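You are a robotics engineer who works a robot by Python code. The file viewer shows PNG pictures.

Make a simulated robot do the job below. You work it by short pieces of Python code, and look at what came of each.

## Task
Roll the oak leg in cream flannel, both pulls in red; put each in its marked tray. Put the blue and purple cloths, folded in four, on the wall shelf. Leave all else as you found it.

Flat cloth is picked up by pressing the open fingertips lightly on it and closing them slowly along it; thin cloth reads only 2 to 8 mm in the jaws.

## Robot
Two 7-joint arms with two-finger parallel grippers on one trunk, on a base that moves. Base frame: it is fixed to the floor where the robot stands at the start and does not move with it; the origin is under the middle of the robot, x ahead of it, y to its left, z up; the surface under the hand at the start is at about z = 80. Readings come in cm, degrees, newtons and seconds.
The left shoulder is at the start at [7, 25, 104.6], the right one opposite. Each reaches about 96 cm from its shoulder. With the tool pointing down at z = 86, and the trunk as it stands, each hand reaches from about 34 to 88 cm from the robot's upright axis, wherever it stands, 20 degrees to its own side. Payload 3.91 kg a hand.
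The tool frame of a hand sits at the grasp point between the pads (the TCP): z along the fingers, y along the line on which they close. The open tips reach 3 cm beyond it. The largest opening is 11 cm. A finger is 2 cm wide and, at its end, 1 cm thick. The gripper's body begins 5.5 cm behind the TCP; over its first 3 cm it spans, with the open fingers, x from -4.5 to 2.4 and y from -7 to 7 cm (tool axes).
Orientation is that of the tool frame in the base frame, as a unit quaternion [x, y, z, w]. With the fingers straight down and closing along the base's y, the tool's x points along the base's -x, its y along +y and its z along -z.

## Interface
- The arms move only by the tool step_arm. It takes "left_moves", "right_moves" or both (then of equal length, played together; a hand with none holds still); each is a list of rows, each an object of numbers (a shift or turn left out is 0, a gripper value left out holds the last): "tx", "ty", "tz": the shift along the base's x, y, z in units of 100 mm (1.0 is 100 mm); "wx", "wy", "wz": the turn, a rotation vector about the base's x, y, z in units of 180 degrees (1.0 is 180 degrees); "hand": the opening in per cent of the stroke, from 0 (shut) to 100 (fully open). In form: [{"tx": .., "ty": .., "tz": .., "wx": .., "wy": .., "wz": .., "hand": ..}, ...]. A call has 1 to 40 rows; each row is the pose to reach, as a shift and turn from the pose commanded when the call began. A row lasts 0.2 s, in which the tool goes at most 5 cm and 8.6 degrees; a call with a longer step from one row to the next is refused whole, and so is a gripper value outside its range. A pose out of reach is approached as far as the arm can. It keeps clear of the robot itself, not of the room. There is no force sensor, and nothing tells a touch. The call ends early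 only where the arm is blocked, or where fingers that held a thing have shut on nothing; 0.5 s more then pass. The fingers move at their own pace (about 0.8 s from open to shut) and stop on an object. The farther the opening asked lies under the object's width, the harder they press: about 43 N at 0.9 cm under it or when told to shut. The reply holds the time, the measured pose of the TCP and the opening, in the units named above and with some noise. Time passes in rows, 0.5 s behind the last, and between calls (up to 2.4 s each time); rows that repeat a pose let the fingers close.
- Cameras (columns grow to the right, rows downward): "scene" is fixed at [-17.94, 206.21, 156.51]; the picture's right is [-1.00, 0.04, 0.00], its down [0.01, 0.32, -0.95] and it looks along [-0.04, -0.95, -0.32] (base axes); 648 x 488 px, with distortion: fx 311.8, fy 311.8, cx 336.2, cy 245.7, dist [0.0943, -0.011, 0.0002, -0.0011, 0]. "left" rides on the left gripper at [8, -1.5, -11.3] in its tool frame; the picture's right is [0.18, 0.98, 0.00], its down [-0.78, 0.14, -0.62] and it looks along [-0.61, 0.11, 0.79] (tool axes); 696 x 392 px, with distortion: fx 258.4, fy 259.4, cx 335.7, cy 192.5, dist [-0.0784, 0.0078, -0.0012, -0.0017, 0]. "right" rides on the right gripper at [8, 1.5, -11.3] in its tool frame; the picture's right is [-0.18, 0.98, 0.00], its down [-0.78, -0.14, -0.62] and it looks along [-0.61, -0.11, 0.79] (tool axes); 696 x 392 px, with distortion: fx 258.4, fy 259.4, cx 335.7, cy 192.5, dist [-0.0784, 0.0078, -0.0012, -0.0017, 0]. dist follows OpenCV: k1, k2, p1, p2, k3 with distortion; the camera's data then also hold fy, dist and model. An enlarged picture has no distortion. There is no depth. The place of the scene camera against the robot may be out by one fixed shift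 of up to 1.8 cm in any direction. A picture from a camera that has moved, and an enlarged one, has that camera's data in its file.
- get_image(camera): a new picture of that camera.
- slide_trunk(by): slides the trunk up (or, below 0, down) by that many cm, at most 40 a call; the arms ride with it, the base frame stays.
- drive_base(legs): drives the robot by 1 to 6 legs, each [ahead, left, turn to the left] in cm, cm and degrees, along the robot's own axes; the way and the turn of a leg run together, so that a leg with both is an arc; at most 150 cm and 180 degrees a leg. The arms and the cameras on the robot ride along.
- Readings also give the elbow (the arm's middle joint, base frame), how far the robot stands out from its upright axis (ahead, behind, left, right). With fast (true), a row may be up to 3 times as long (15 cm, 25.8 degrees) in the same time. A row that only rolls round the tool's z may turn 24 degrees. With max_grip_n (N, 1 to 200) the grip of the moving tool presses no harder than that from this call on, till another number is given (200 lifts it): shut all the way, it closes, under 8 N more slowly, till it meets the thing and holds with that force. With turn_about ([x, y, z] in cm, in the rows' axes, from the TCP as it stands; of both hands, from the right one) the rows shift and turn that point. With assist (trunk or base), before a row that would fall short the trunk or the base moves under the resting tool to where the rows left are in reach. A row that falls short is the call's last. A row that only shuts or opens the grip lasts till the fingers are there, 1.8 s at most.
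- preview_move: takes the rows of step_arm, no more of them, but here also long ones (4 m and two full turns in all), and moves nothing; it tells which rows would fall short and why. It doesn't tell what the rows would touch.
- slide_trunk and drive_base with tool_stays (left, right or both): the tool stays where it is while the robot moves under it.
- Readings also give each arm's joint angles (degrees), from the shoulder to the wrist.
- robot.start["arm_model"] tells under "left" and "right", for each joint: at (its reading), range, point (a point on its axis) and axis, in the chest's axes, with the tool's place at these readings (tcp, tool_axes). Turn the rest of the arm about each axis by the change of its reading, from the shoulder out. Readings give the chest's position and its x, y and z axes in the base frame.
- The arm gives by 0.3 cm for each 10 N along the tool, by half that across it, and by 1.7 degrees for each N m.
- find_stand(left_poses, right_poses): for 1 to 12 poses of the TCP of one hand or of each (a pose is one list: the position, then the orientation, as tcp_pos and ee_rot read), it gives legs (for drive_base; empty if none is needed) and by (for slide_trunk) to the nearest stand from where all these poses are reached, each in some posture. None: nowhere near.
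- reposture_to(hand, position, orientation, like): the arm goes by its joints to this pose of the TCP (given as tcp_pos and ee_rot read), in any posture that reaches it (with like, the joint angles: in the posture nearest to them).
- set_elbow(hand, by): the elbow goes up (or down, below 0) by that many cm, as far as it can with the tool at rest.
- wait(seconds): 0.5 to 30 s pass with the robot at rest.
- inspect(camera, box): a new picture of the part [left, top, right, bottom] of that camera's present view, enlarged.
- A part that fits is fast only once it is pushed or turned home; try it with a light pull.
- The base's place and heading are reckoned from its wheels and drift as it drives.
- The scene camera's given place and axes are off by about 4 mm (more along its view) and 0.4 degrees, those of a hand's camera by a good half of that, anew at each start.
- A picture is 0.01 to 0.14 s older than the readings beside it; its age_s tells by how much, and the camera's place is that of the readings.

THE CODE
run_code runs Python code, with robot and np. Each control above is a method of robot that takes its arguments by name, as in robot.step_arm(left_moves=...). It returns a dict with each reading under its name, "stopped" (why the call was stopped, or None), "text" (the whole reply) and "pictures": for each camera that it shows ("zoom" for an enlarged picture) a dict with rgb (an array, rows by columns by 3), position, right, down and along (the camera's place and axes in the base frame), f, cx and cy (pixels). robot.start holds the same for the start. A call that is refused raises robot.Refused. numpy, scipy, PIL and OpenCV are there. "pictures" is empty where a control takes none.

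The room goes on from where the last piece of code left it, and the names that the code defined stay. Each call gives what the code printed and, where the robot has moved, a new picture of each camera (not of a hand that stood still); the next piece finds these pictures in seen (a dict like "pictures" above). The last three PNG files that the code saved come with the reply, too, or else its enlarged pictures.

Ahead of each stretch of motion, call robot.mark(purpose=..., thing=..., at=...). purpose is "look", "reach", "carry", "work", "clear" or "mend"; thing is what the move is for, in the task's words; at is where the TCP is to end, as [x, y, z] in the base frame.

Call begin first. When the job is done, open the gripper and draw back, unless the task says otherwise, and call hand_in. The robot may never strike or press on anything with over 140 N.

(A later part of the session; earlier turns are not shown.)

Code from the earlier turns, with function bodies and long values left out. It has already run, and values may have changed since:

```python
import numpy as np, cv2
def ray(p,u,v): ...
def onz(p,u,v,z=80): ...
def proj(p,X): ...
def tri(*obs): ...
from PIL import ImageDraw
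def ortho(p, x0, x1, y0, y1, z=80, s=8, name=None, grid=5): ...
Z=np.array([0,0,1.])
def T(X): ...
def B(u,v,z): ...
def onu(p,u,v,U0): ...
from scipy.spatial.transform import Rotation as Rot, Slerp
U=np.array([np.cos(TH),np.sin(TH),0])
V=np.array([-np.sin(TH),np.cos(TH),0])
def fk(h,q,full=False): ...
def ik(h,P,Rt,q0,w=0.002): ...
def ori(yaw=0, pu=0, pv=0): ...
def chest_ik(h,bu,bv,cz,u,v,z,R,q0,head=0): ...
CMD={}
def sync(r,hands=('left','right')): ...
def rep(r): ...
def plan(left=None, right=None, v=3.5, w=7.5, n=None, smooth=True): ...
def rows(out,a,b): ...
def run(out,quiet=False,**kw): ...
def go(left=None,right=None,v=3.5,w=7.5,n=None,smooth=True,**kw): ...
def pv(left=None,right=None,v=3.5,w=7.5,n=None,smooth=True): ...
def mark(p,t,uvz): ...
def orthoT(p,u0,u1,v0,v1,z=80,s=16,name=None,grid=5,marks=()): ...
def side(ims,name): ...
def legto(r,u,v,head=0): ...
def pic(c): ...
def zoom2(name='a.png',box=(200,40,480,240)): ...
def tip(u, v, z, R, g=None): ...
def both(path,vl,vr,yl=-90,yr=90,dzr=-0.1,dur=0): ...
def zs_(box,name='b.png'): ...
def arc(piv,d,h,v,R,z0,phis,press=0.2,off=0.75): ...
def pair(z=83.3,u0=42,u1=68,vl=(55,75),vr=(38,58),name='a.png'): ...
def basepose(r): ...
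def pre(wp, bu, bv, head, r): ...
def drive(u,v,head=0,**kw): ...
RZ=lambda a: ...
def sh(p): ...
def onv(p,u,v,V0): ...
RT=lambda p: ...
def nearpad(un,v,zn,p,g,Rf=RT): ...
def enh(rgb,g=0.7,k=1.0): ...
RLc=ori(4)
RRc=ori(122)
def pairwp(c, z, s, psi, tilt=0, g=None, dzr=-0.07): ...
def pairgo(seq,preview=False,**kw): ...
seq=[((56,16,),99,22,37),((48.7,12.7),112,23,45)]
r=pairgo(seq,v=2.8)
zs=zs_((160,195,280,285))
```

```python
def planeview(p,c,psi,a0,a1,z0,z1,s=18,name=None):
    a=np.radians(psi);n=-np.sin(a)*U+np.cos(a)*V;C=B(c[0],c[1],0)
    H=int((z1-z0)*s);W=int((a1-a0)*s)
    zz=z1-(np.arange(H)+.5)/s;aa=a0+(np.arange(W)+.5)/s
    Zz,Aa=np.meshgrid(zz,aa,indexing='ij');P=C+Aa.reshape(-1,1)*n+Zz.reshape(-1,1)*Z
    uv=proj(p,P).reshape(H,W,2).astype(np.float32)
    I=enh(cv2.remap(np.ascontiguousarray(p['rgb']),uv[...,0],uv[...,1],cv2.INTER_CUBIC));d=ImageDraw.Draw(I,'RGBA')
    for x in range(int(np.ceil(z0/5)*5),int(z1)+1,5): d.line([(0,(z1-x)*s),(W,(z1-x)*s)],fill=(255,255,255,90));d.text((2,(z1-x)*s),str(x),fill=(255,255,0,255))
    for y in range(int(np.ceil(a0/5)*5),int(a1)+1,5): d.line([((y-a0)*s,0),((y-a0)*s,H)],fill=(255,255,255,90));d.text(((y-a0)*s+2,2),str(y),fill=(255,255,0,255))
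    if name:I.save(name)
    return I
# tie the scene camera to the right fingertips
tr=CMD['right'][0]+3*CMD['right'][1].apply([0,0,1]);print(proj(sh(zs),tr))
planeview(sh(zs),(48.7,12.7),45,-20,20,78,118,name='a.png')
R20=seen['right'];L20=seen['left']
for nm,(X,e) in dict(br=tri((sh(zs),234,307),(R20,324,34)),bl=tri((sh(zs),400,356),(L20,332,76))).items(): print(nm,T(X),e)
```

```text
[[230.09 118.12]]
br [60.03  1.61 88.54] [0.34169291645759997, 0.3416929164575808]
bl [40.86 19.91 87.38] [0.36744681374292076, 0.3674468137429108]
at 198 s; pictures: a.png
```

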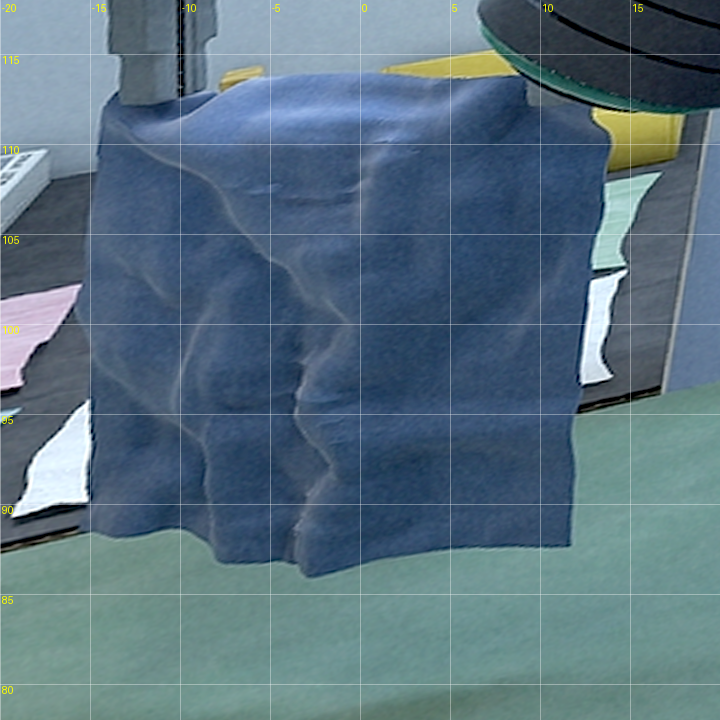

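```python
PSI=45;D=np.array([np.cos(np.radians(PSI)),np.sin(np.radians(PSI))]);N=np.array([-D[1],D[0]])
P0=np.array([48.7,12.7])+0.5*N
def sq(L,s=24.9,tilt=0,dzr=-0.5): return [(tuple(P0+a*D),z,s,PSI,tilt,None,dzr) for a,z in L]
mark('work','blue cloth',(54,36,90.5))
seq=sq([(-1.5,106.5),(0.3,103.6),(5,99.8),(10,95.8),(15,91.8),(20,87.8)])
pairgo(seq,True,v=1.7)
r=pairgo(seq,v=1.7)
zs=zs_((150,235,270,325));L21=pic('left');R21=pic('right')
def rotview(p,c,psi,a0,a1,b0,b1,z=80.1,s=16,marks=()):
    # picture: up = along psi (a), left = +lateral (b)
    t=np.radians(psi);d=np.cos(t)*U+np.sin(t)*V;n=-np.sin(t)*U+np.cos(t)*V;C=B(c[0],c[1],z)
    H=int((a1-a0)*s);W=int((b1-b0)*s)
    aa=a1-(np.arange(H)+.5)/s;bb=b1-(np.arange(W)+.5)/s
    Aa,Bb=np.meshgrid(aa,bb,indexing='ij');P=C+Aa.reshape(-1,1)*d+Bb.reshape(-1,1)*n
    uv=proj(p,P).reshape(H,W,2).astype(np.float32)
    Pc=P-p['position']; cc=Pc@p['along']; rr=np.hypot(Pc@p['right'],Pc@p['down'])/np.maximum(cc,1e-6);uv[(rr>2.2).reshape(H,W)]=-1e4
    I=enh(cv2.remap(np.ascontiguousarray(p['rgb']),uv[...,0],uv[...,1],cv2.INTER_CUBIC),0.8);dr=ImageDraw.Draw(I,'RGBA')
    for x in range(int(np.ceil(a0/5)*5),int(a1)+1,5): dr.line([(0,(a1-x)*s),(W,(a1-x)*s)],fill=(255,255,255,90));dr.text((2,(a1-x)*s),str(x),fill=(255,255,0,255))
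    for y in range(int(np.ceil(b0/5)*5),int(b1)+1,5): dr.line([((b1-y)*s,0),((b1-y)*s,H)],fill=(255,255,255,90));dr.text(((b1-y)*s+2,2),str(y),fill=(255,255,0,255))
    for m in marks:
        x=(b1-m[1])*s;y=(a1-m[0])*s;dr.ellipse([x-3,y-3,x+3,y+3],outline=(255,0,255,255))
    return I
side([rotview(L21,P0,PSI,-8,26,-4,22),rotview(R21,P0,PSI,-8,26,-22,4),rotview(sh(zs),P0,PSI,-8,26,-22,22)],'a.png')
```

```text
rows 23
every row is in reach
t=204.5 stopped=None
 left uvz=[53.71 36.1  90.78] err=[ 0.02  0.1  -0.02] rot_err=[-0.2 -0.  -0. ] w=0.19 q=[103  46 -99 107  99 -88  15]
 right uvz=[71.13 18.5  90.33] err=[-0.17  0.11  0.03] rot_err=[0.  0.  0.2] w=0.15 q=[ 98  -2 -99  46 102 -89 -88]
at 205 s; pictures: scene, right, left, b.png, a.png
```

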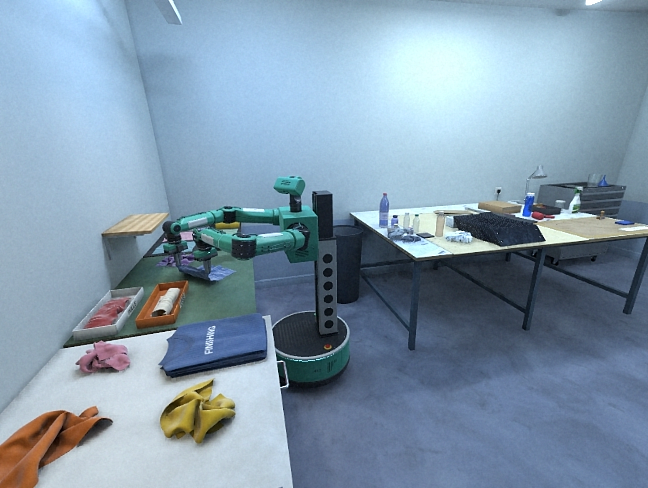

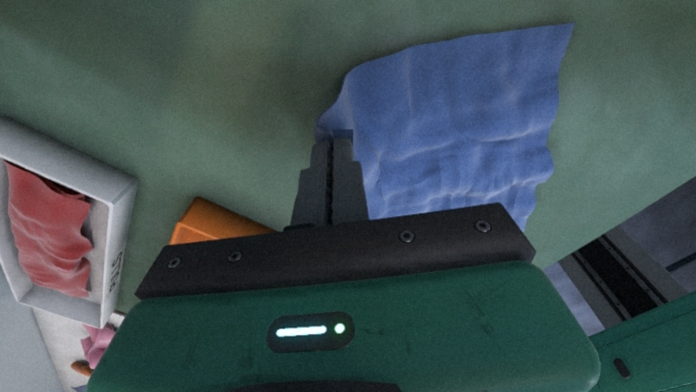

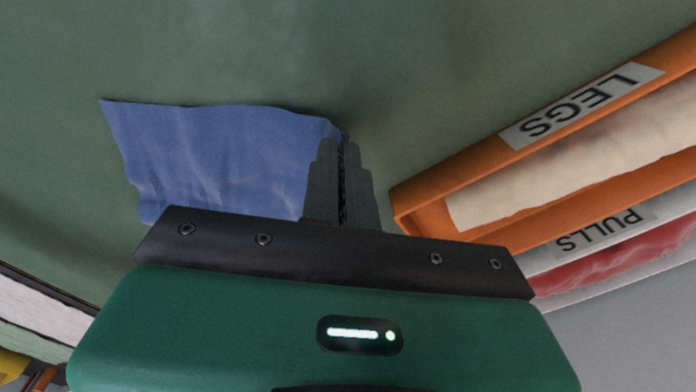

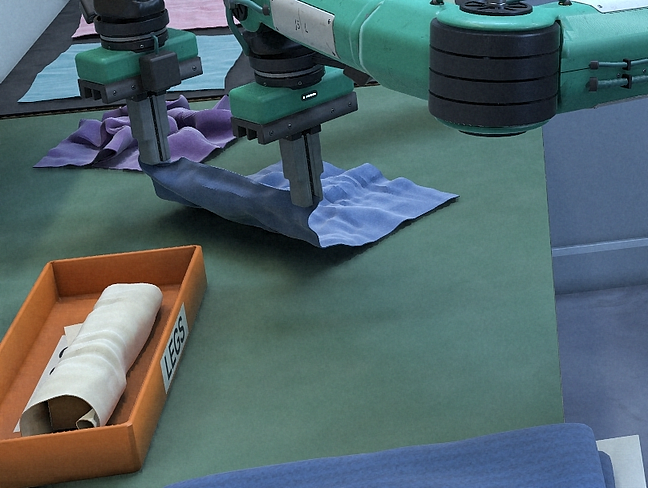

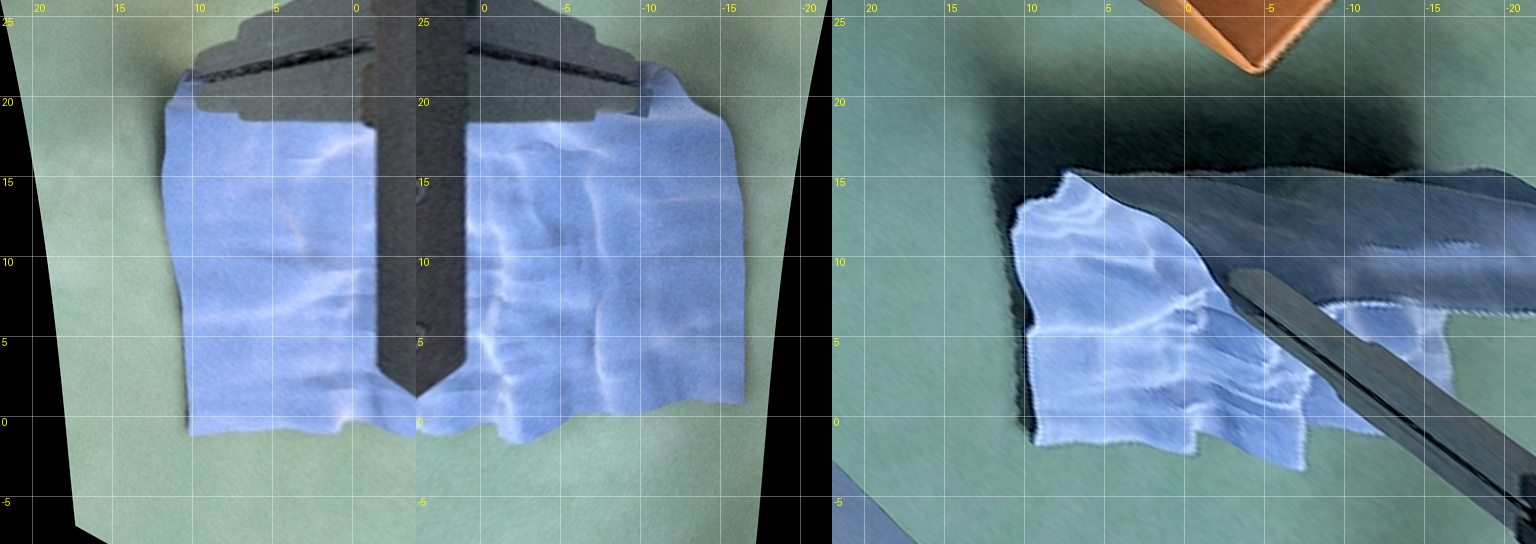

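```python
def sq2(L,s=24.8): return [(tuple(P0+a*D+b*N),z,s,ps,0,None,dz) for a,b,z,ps,dz in L]
seq=sq2([(16.5,-0.8,90,46,-0.5),(12,-1.6,90,47.5,-0.5),(7,-2.4,87.3,49,-0.4),(3.3,-2.8,83.6,50.5,-0.2),(2.4,-2.85,81.6,50.8,-0.1)])
mark('work','blue cloth',(42.5,20.4,83.2))
r=pairgo(seq,v=1.6)
zs=zs_((160,240,260,315));L22=pic('left');R22=pic('right')
side([rotview(L22,P0,PSI,-8,20,-4,18,s=20),rotview(R22,P0,PSI,-8,20,-24,-2,s=20),rotview(sh(zs),P0,PSI,-8,20,-22,18,s=20)],'a.png')
```

```text
t=208.4 stopped=None
 left uvz=[42.39 20.62 84.64] err=[-0.06  0.05  0.04] rot_err=[-0.4 -0.2 -0. ] w=0.19 q=[ 100   29 -101  120   94  -80   51]
 right uvz=[61.48  4.9  84.55] err=[-0.19 -0.    0.05] rot_err=[ 0.4 -0.  -0.3] w=0.15 q=[  98   26 -103   87   98  -81  -81]
at 209 s; pictures: scene, right, left, b.png, a.png
```

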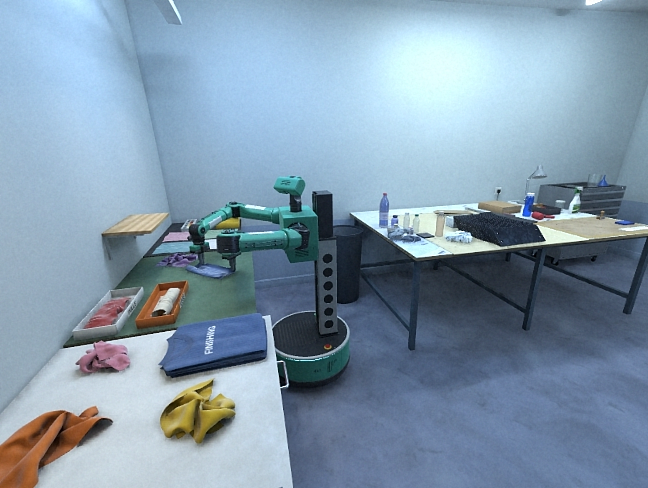

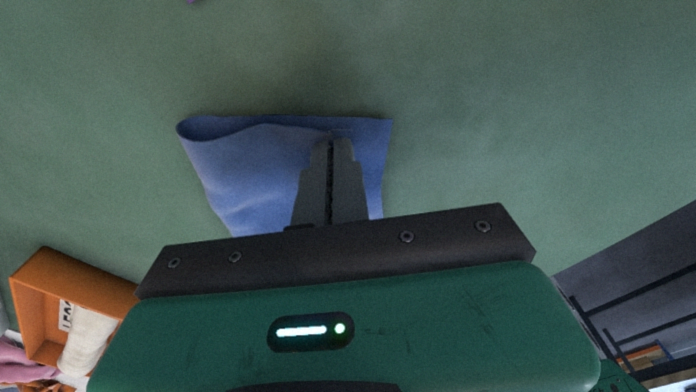

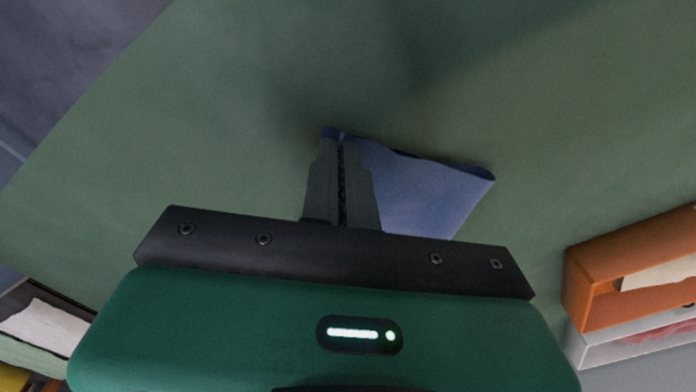

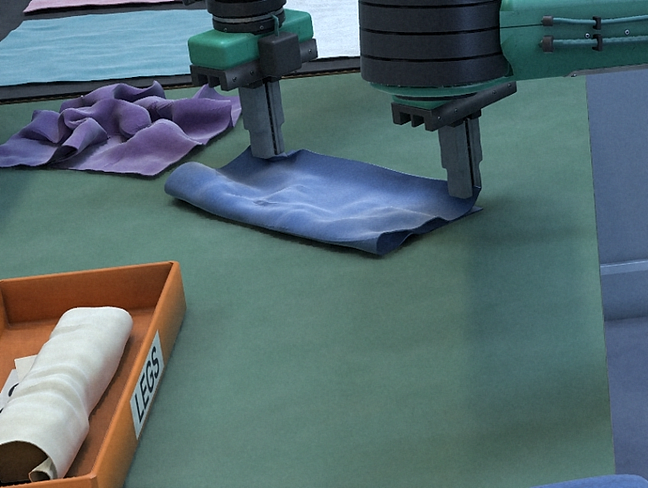

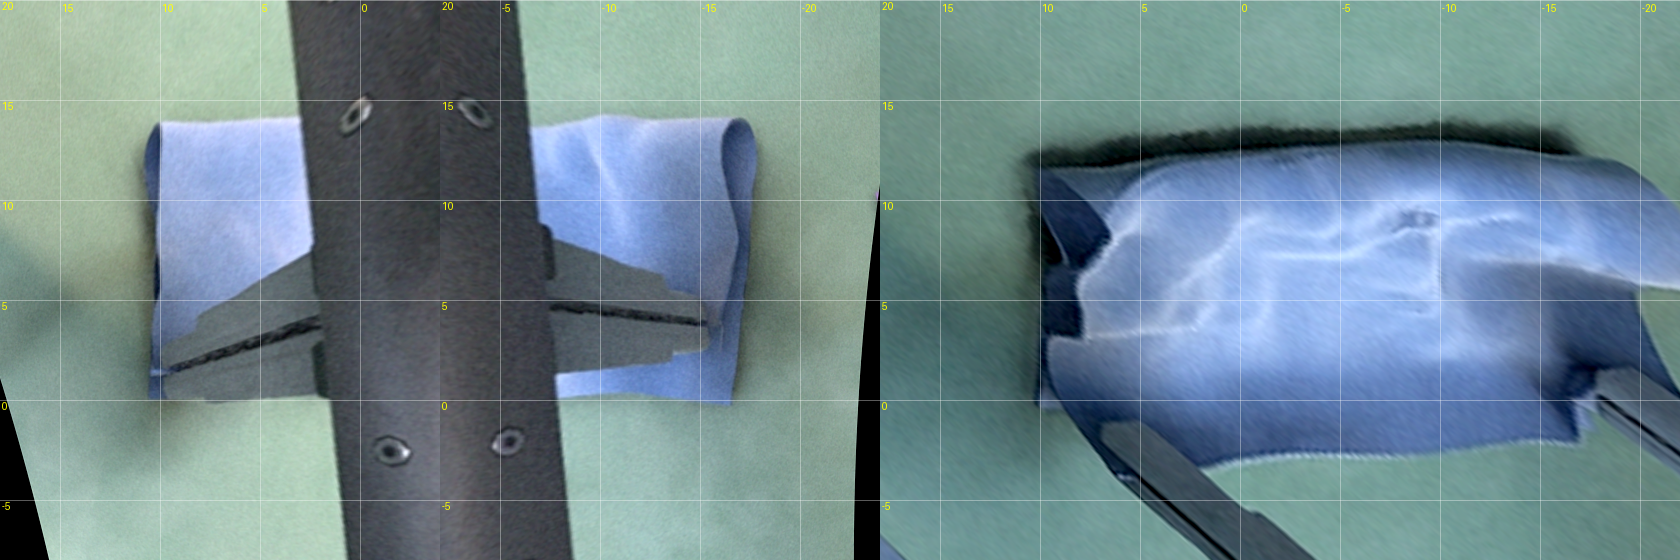

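```python
def ab(a,b): return tuple(P0+a*D+b*N)
Rl=RZ(48)*ori(-90);Rr_=RZ(48)*ori(90)
mark('work','blue cloth',(42.4,20.6,83))
r=go(left=[tip(*ab(1.2,9.6),79.95,Rl)],right=[tip(*ab(3.2,-15.2),79.88,Rr_)],n=[3])
mark('clear','blue cloth',(42,20,89))
r=go(left=[tip(*ab(0.1,9.6),79.97,Rl,2.4),tip(*ab(-0.3,9.6),82,Rl,2.4),tip(*ab(0.5,9.6),86.5,Rl,3.5)],right=[tip(*ab(2.0,-15.25),79.9,Rr_,2.6),tip(*ab(1.6,-15.25),82,Rr_,2.6),tip(*ab(2,-15),86.5,Rr_,3.5)],n=[5,2,3],smooth=False)
zs=zs_((160,240,260,315));L23=pic('left');R23=pic('right')
side([rotview(L23,P0,PSI,-8,20,-6,18,s=20),rotview(R23,P0,PSI,-8,20,-24,0,s=20),rotview(sh(zs),P0,PSI,-8,20,-22,18,s=20)],'a.png')
```

```text
t=209.6 stopped=None
 left uvz=[42.36 20.68 83.06] err=[-0.05 -0.01  0.11] rot_err=[-0.3 -0.3  0. ] w=0.19 q=[  99   29 -103  120   92  -78   48]
 right uvz=[61.12  4.56 83.1 ] err=[-0.24 -0.01  0.22] rot_err=[ 0.2 -0.1  0.4] w=0.15 q=[  98   26 -104   88   97  -79  -78]
t=212.1 stopped=None
 left uvz=[41.92 20.3  89.58] err=[0.01 0.1  0.08] rot_err=[-0.1 -0.1  0. ] w=3.50 q=[104  29 -98 120 100 -83  48]
 right uvz=[60.3   3.84 89.67] err=[-0.07 -0.02  0.17] rot_err=[-0.2 -0.2 -0.2] w=3.53 q=[ 103   28 -102   90  101  -84  -78]
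at 212 s; pictures: scene, right, left, b.png, a.png
```

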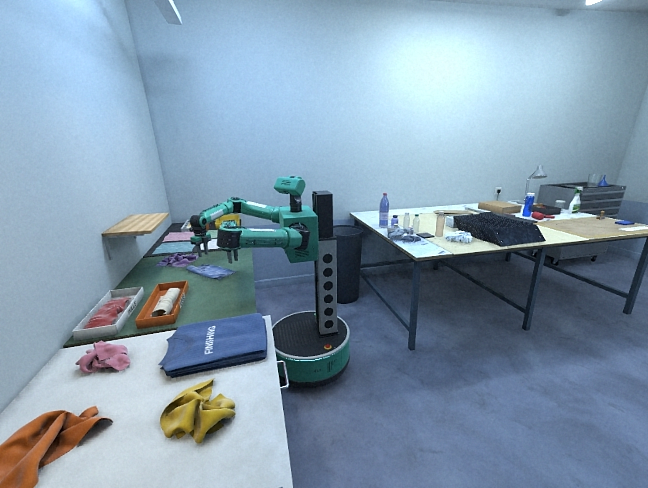

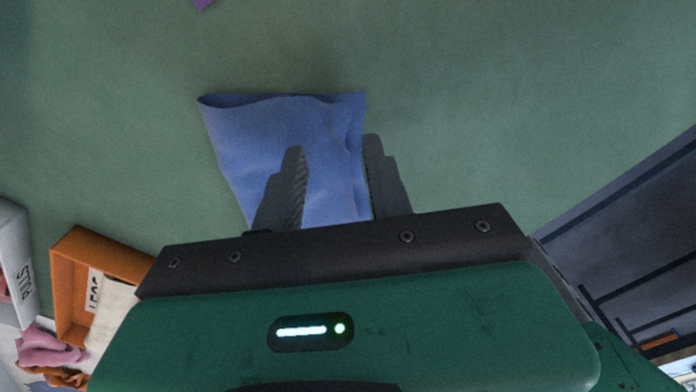

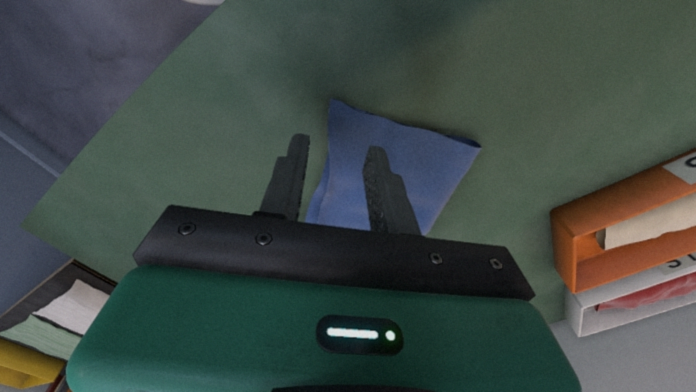

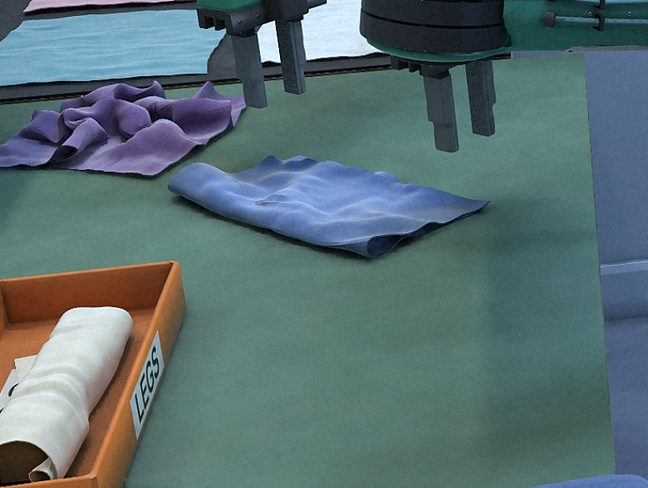

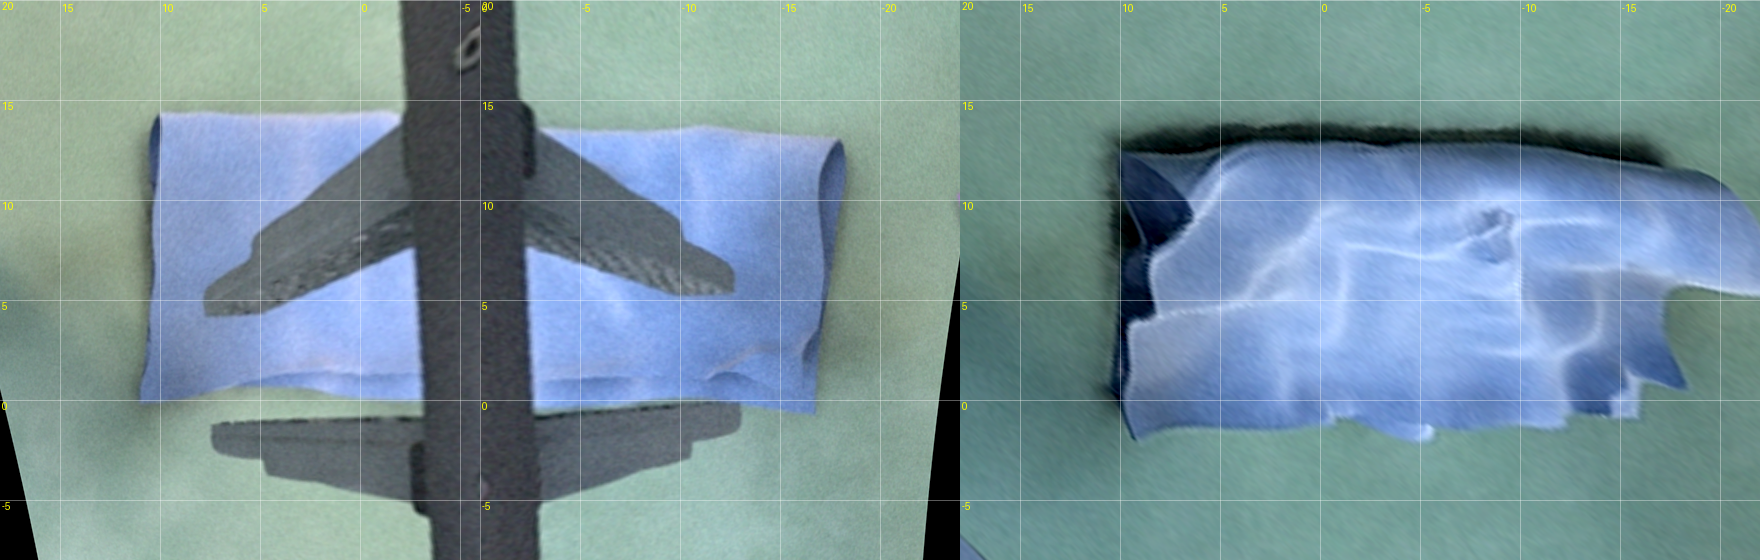

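```python
def pairwp(c,z,s,psi,tilt=0,g=None,dzr=-0.07,lean=0):
    a=np.radians(psi);n=np.array([-np.sin(a),np.cos(a)]);c=np.array(c,float)
    l=c+n*s/2;q=c-n*s/2
    RLn=RZ(psi)*Rot.from_rotvec(-V*np.radians(tilt))*ori(-90,0,-lean);RRn=RZ(psi)*Rot.from_rotvec(-V*np.radians(tilt))*ori(90,0,lean)
    return tip(l[0],l[1],z,RLn,g),tip(q[0],q[1],z+dzr,RRn,g)
Cm=np.array(ab(7.3,-3.3));print(Cm)
for lean in (0,3,6):
    seq=[((53.5,14),86.5,19,5,0,4.5,-0.07,lean/2),(Cm,85,10.2,-48,0,4.5,-0.07,lean),(Cm,80,10.2,-48,0,4.5,-0.07,lean)]
    print(lean);pairgo(seq,True,v=3)
```

```text
[55.84 15.88]
0
rows 16
every row is in reach
3
rows 16
every row is in reach
6
rows 16
every row is in reach
at 212 s; pictures: scene
```

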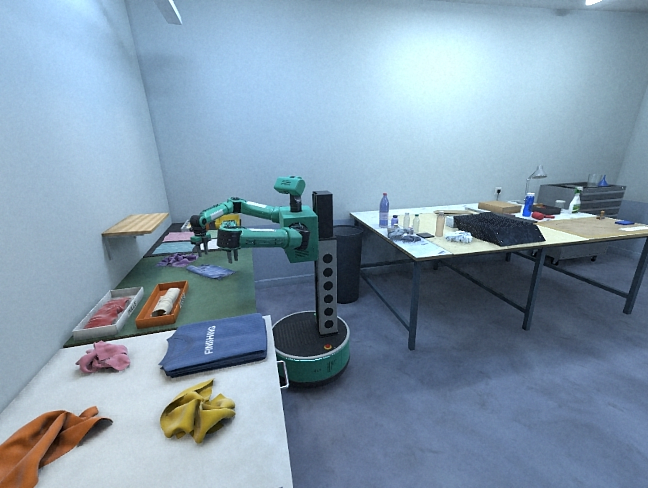

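```python
Cm=np.array(ab(7.3,-3.3));PS2=-47.5
mark('reach','blue cloth',(59,19.2,83))
seq=[((53.5,14),86.5,19,5,0,4.5,-0.07,3),(Cm,84.5,9.2,PS2,0,4.5,-0.07,7)]
r=pairgo(seq,v=3)
zs=zs_((160,220,270,302));L24=pic('left');R24=pic('right')
side([rotview(L24,P0,PSI,-6,20,-22,16,s=18,marks=[(11.9,-3.5)]),rotview(R24,P0,PSI,-6,20,-22,16,s=18,marks=[(2.7,-3.1)])],'a.png')
```

```text
t=215.3 stopped=None
 left uvz=[59.49 19.24 87.47] err=[-0.01  0.   -0.01] rot_err=[ 0.1  0.1 -0.2] w=4.60 q=[ 94  22 -93  85 100 -88 -75]
 right uvz=[52.12 12.43 87.62] err=[-0.06 -0.09  0.21] rot_err=[-0.1  0.1 -0.1] w=4.56 q=[ 107   22 -107  104   99  -71   37]
at 215 s; pictures: scene, right, left, b.png, a.png
```

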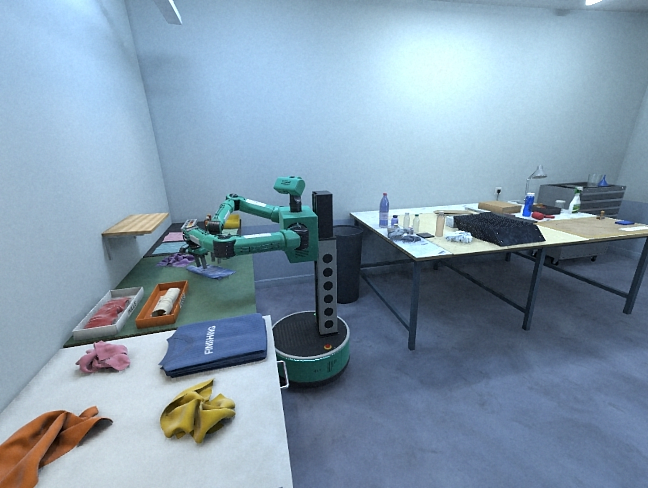

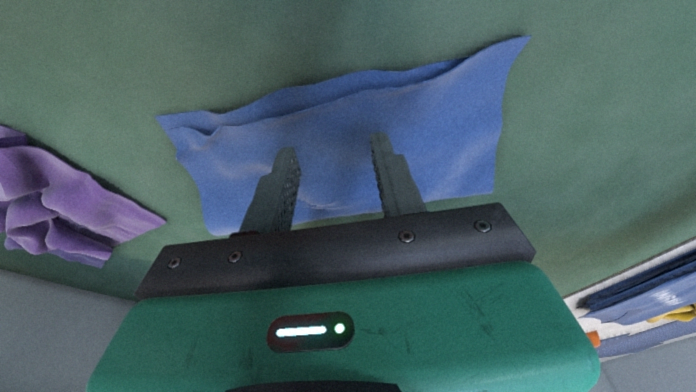

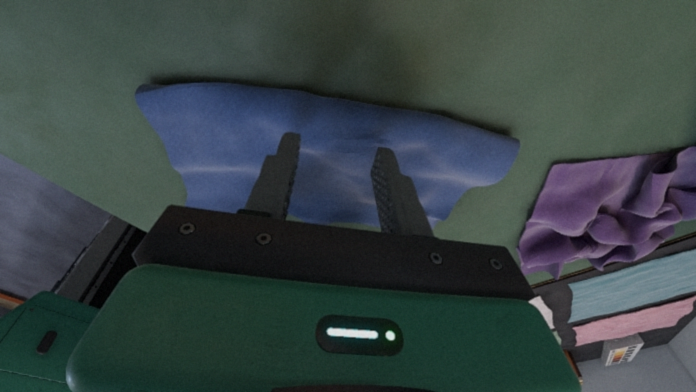

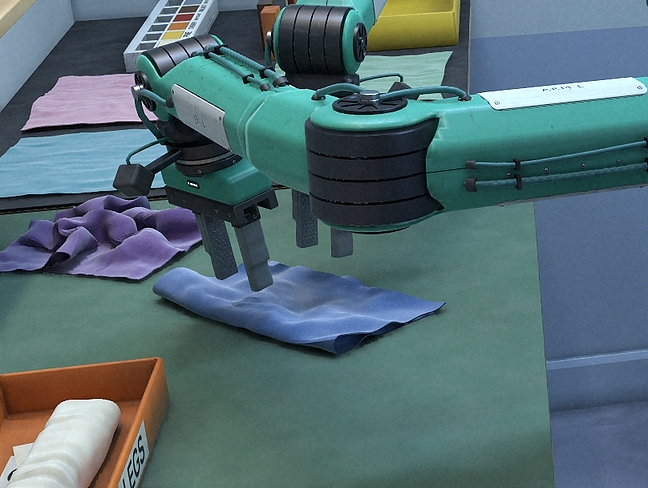

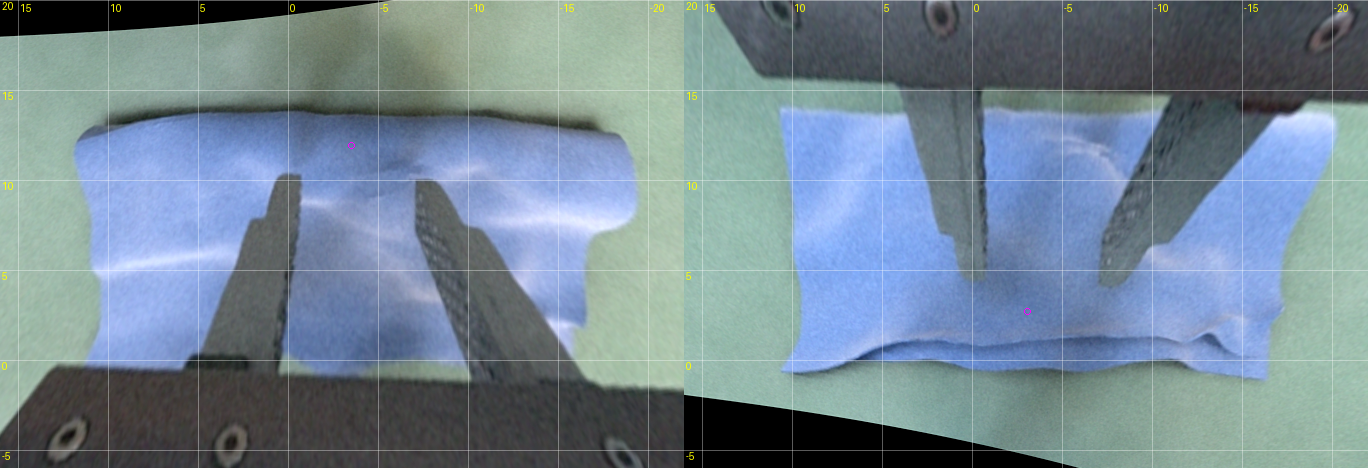

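```python
Cm=np.array(ab(7.15,-3.3))
r=pairgo([(Cm,79.95,9.2,PS2,0,4.5,-0.22,7)],v=1.2)
```

```text
t=217.0 stopped=None
 left uvz=[59.36 19.19 83.04] err=[-0.04  0.06  0.11] rot_err=[ 0.1 -0.2 -0.1] w=4.48 q=[ 91  22 -95  85  97 -84 -75]
 right uvz=[51.96 12.4  82.95] err=[-0.11 -0.02  0.24] rot_err=[-0.1  0.2  0.1] w=4.45 q=[ 103   22 -110  104   94  -67   38]
at 217 s; pictures: scene, right, left
```

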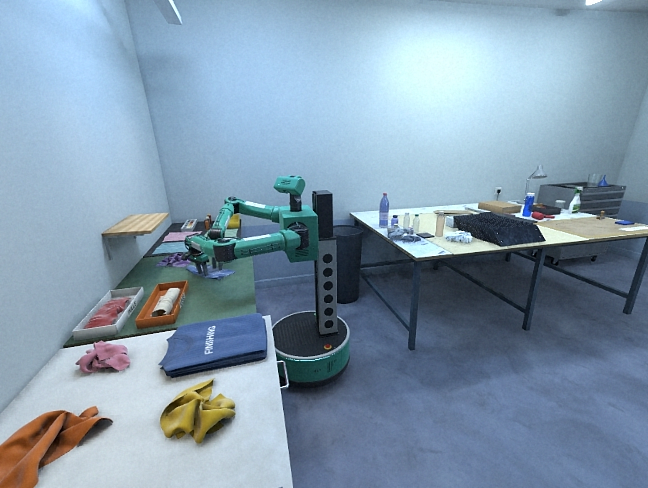

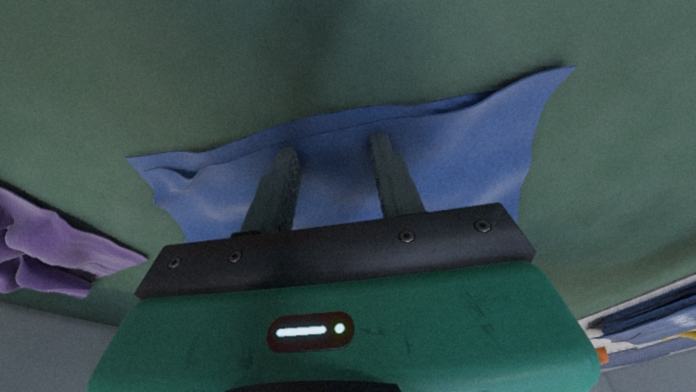

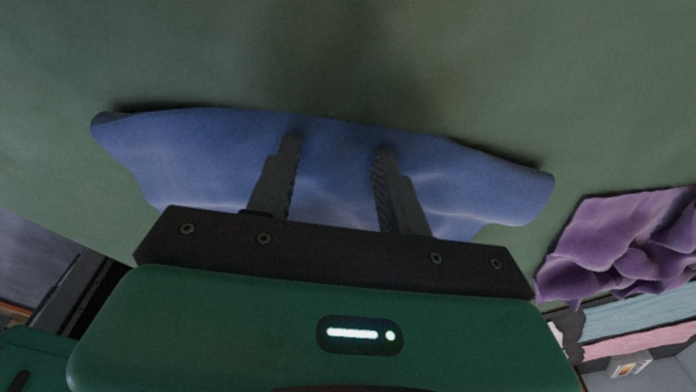

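```python
mark('work','blue cloth',(59.4,19.2,83))
r=pairgo([(Cm,79.92,9.2,PS2,0,4.1,-0.28,7),(Cm+0.15*D,79.92,9.2,PS2,0,0,-0.28,7),(Cm+0.15*D,79.92,9.2,PS2,0,0,-0.28,7)],n=[1,8,1],smooth=False,max_grip_n=20)
zoom2(box=(150,20,530,234));zs=zs_((160,240,260,315))
```

```text
t=230.6 stopped=None
 left uvz=[59.45 19.32 83.02] err=[-0.05  0.09  0.12] rot_err=[-0.1  0.2 -0.3] w=0.23 q=[ 90  22 -94  85  98 -84 -76]
 right uvz=[52.08 12.48 82.95] err=[-0.1  -0.04  0.33] rot_err=[-0.2 -0.   0. ] w=1.03 q=[ 103   22 -110  104   94  -67   38]
at 231 s; pictures: scene, right, left, a.png, b.png
```

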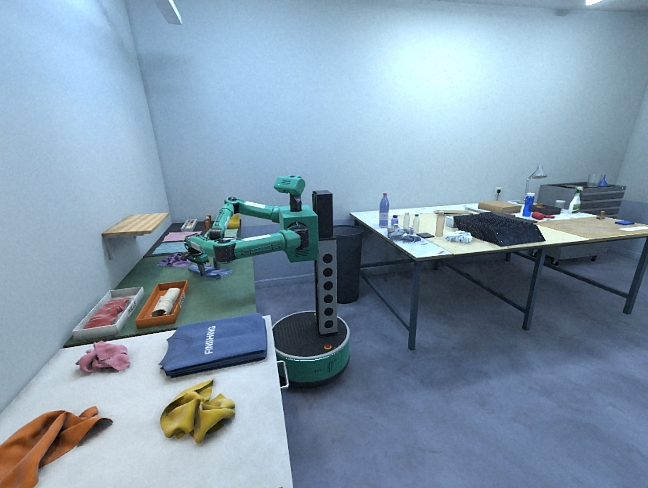

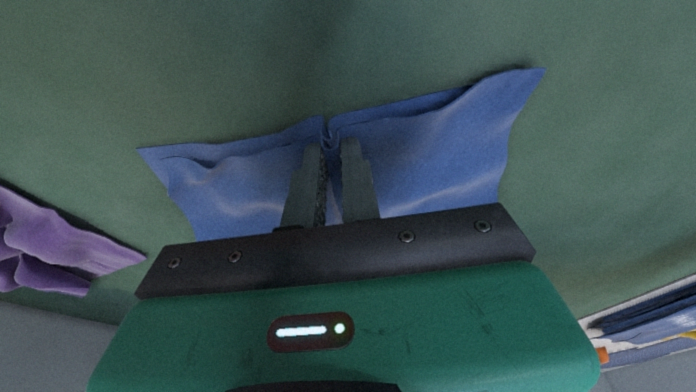

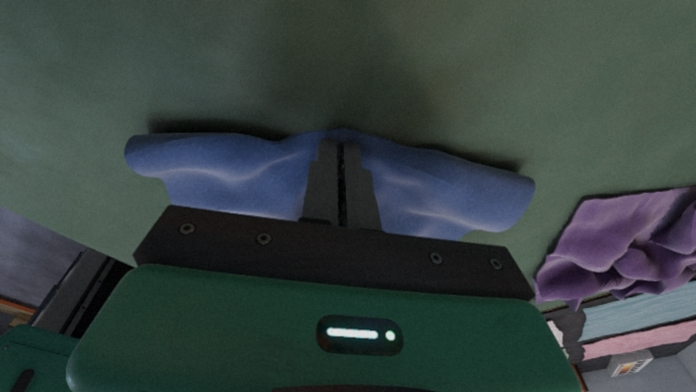

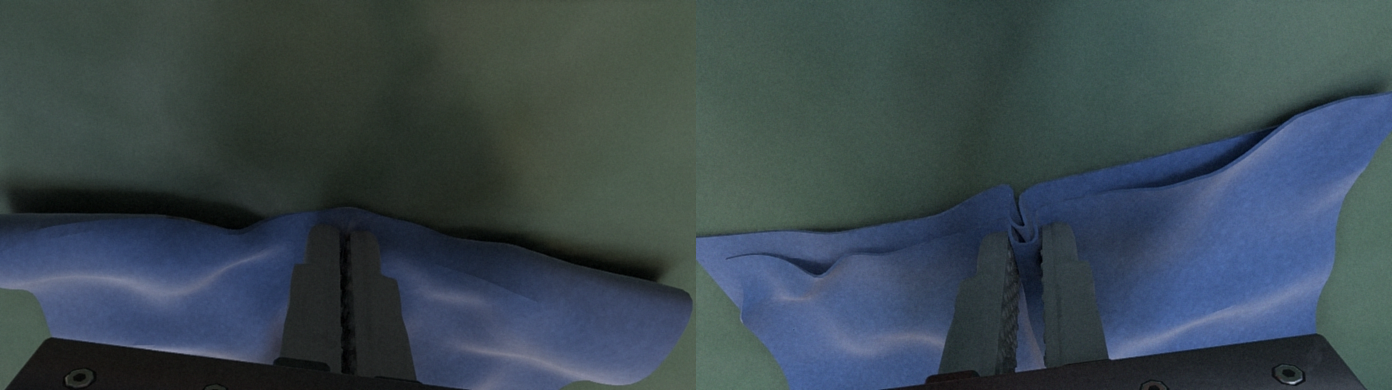

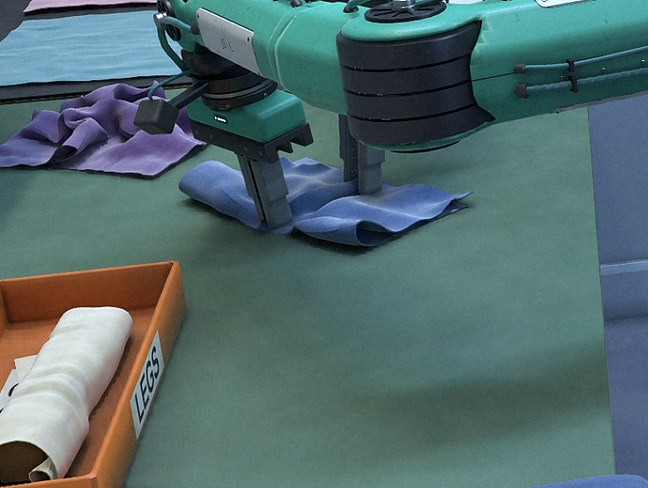

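```python
mark('work','blue cloth',(59.4,19.2,99))
r=pairgo([(Cm+0.15*D,83,9.2,PS2,0,0,-0.28,7),(Cm+0.15*D,89,9.4,PS2,0,0,-0.28,7),((55,15),96,9.6,-35,0,0,-0.28,7)],v=[0.9,1.6,2.0])
zoom2(box=(150,0,530,214));zs=zs_((160,215,270,298))
```

```text
t=233.5 stopped=None
 left uvz=[57.9  19.32 98.96] err=[-0.06  0.09 -0.02] rot_err=[-0.3  0.2 -0.1] w=0.23 q=[103  23 -88  86 107 -94 -60]
 right uvz=[51.98 10.66 98.85] err=[-0.06 -0.11  0.15] rot_err=[-0.   0.3 -0. ] w=0.87 q=[113  26 -99 102 109 -81  19]
at 235 s; pictures: scene, right, left, a.png, b.png
```

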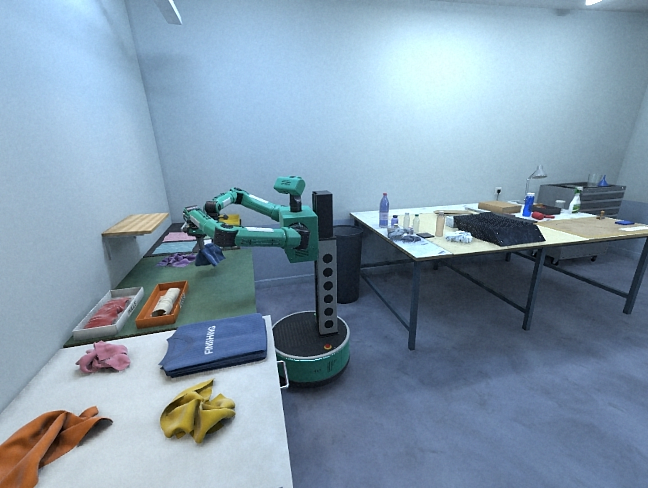

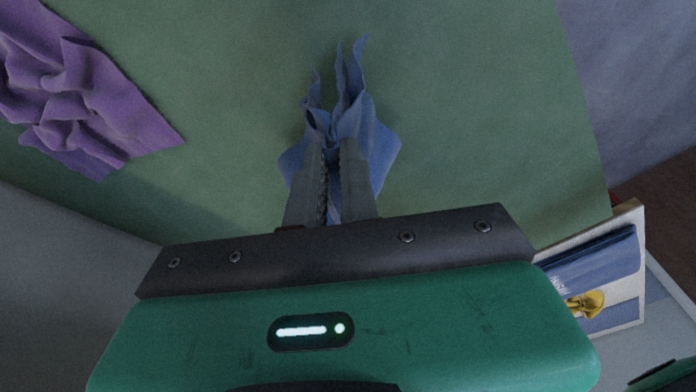

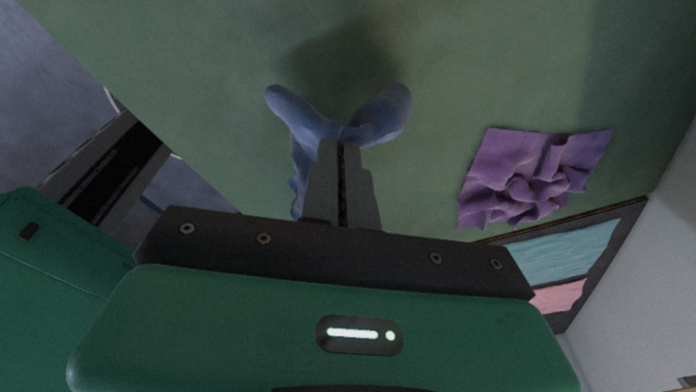

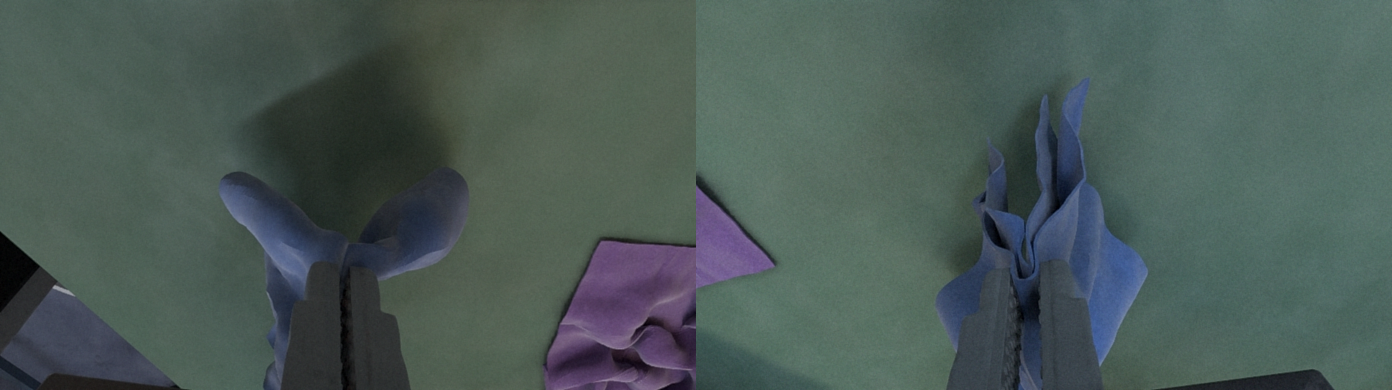

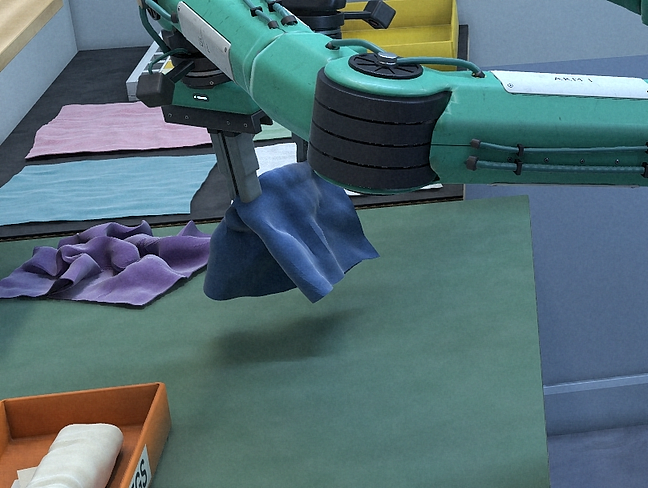

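```python
mark('carry','blue cloth',(81,18.8,113))
r=robot.slide_trunk(by=20);sync(r);rep(r);print(r['chest position'])
seq=[((62,14.5),121,9.7,-12,25,0,0,7),((78,14),126,9.7,0,62,0,0,7)]
pairgo(seq,True,v=2.5)
for a in [((96,14),124,9.7,0,70,0,0,7),((90,14),117,9.7,0,75,0,0,7),((83,14),111.5,9.7,0,75,0,0,7)]:
    for h,wp in zip(('left','right'),pairwp(*a)):
        q,e,el=chest_ik(h,-2.97,14.17,124.5,*wp[0],wp[1],r[h+'_joint angles']);print(h,np.round(q),round(e,2),np.round(el))
```

```text
t=238.4 stopped=None
 left uvz=[ 57.97  19.27 118.91] err=[0. 0. 0.] rot_err=[0. 0. 0.] w=0.23 q=[103  23 -89  86 108 -93 -61]
 right uvz=[ 52.    10.66 118.73] err=[0. 0. 0.] rot_err=[0. 0. 0.] w=0.87 q=[114  26 -99 102 109 -80  19]
[-5.33, 13.76, 124.42]
rows 12
every row is in reach
left [ 98.   4. -99.  37.  54. -33. -35.] 0.0 [ 46.  26. 130.]
right [ 105.    2. -122.   37.   69.  -26.  -28.] 0.0 [ 46. -25. 134.]
left [ 85.  15. -84.  64.  18. -44. -17.] 0.0 [ 46.  33. 122.]
right [ 102.   12. -117.   64.   26.  -37.    8.] 0.0 [ 45. -32. 132.]
left [ 78.  22. -83.  81.   8. -53. -10.] 0.0 [ 44.  38. 117.]
right [ 100.   18. -117.   81.   15.  -48.   18.] 0.0 [ 45. -36. 130.]
at 238 s; pictures: scene, right, left
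```

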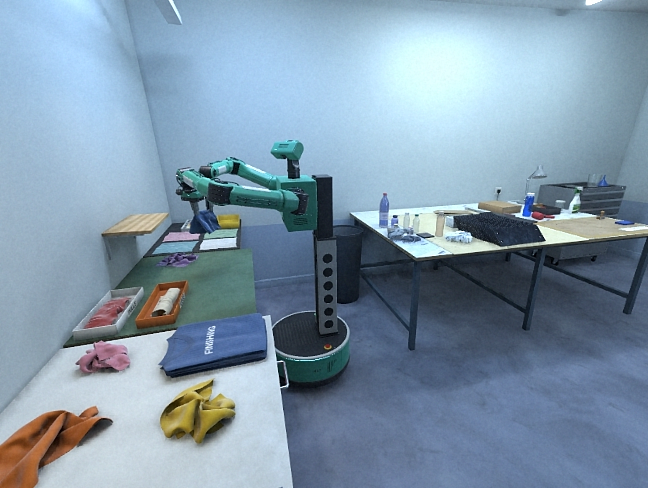

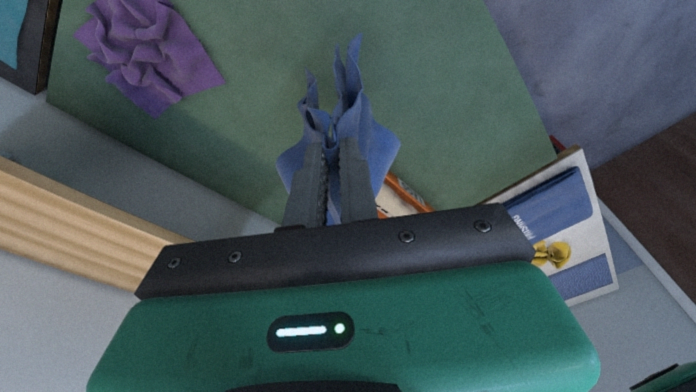

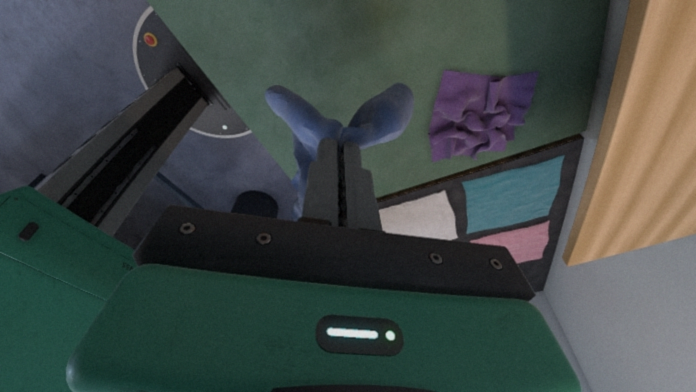

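```python
seq=[((63,14.5),121.5,9.7,-12,25,0,-0.1,7),((87,14),126,9.7,0,65,0,-0.1,7)]
r=pairgo(seq,v=2.8)
zs=zs_((90,165,200,248));L25=pic('left');R25=pic('right')
```

```text
t=242.4 stopped=None
 left uvz=[ 84.32  19.21 127.23] err=[ 0.02 -0.   -0.03] rot_err=[-0.   0.1  0.3] w=0.23 q=[103  17 -95  69  48 -51 -23]
 right uvz=[ 84.27   8.84 127.28] err=[-0.03  0.06  0.12] rot_err=[-0.2 -0.3 -0.1] w=0.42 q=[ 110   17 -107   70   52  -46  -18]
at 244 s; pictures: scene, right, left, b.png
```

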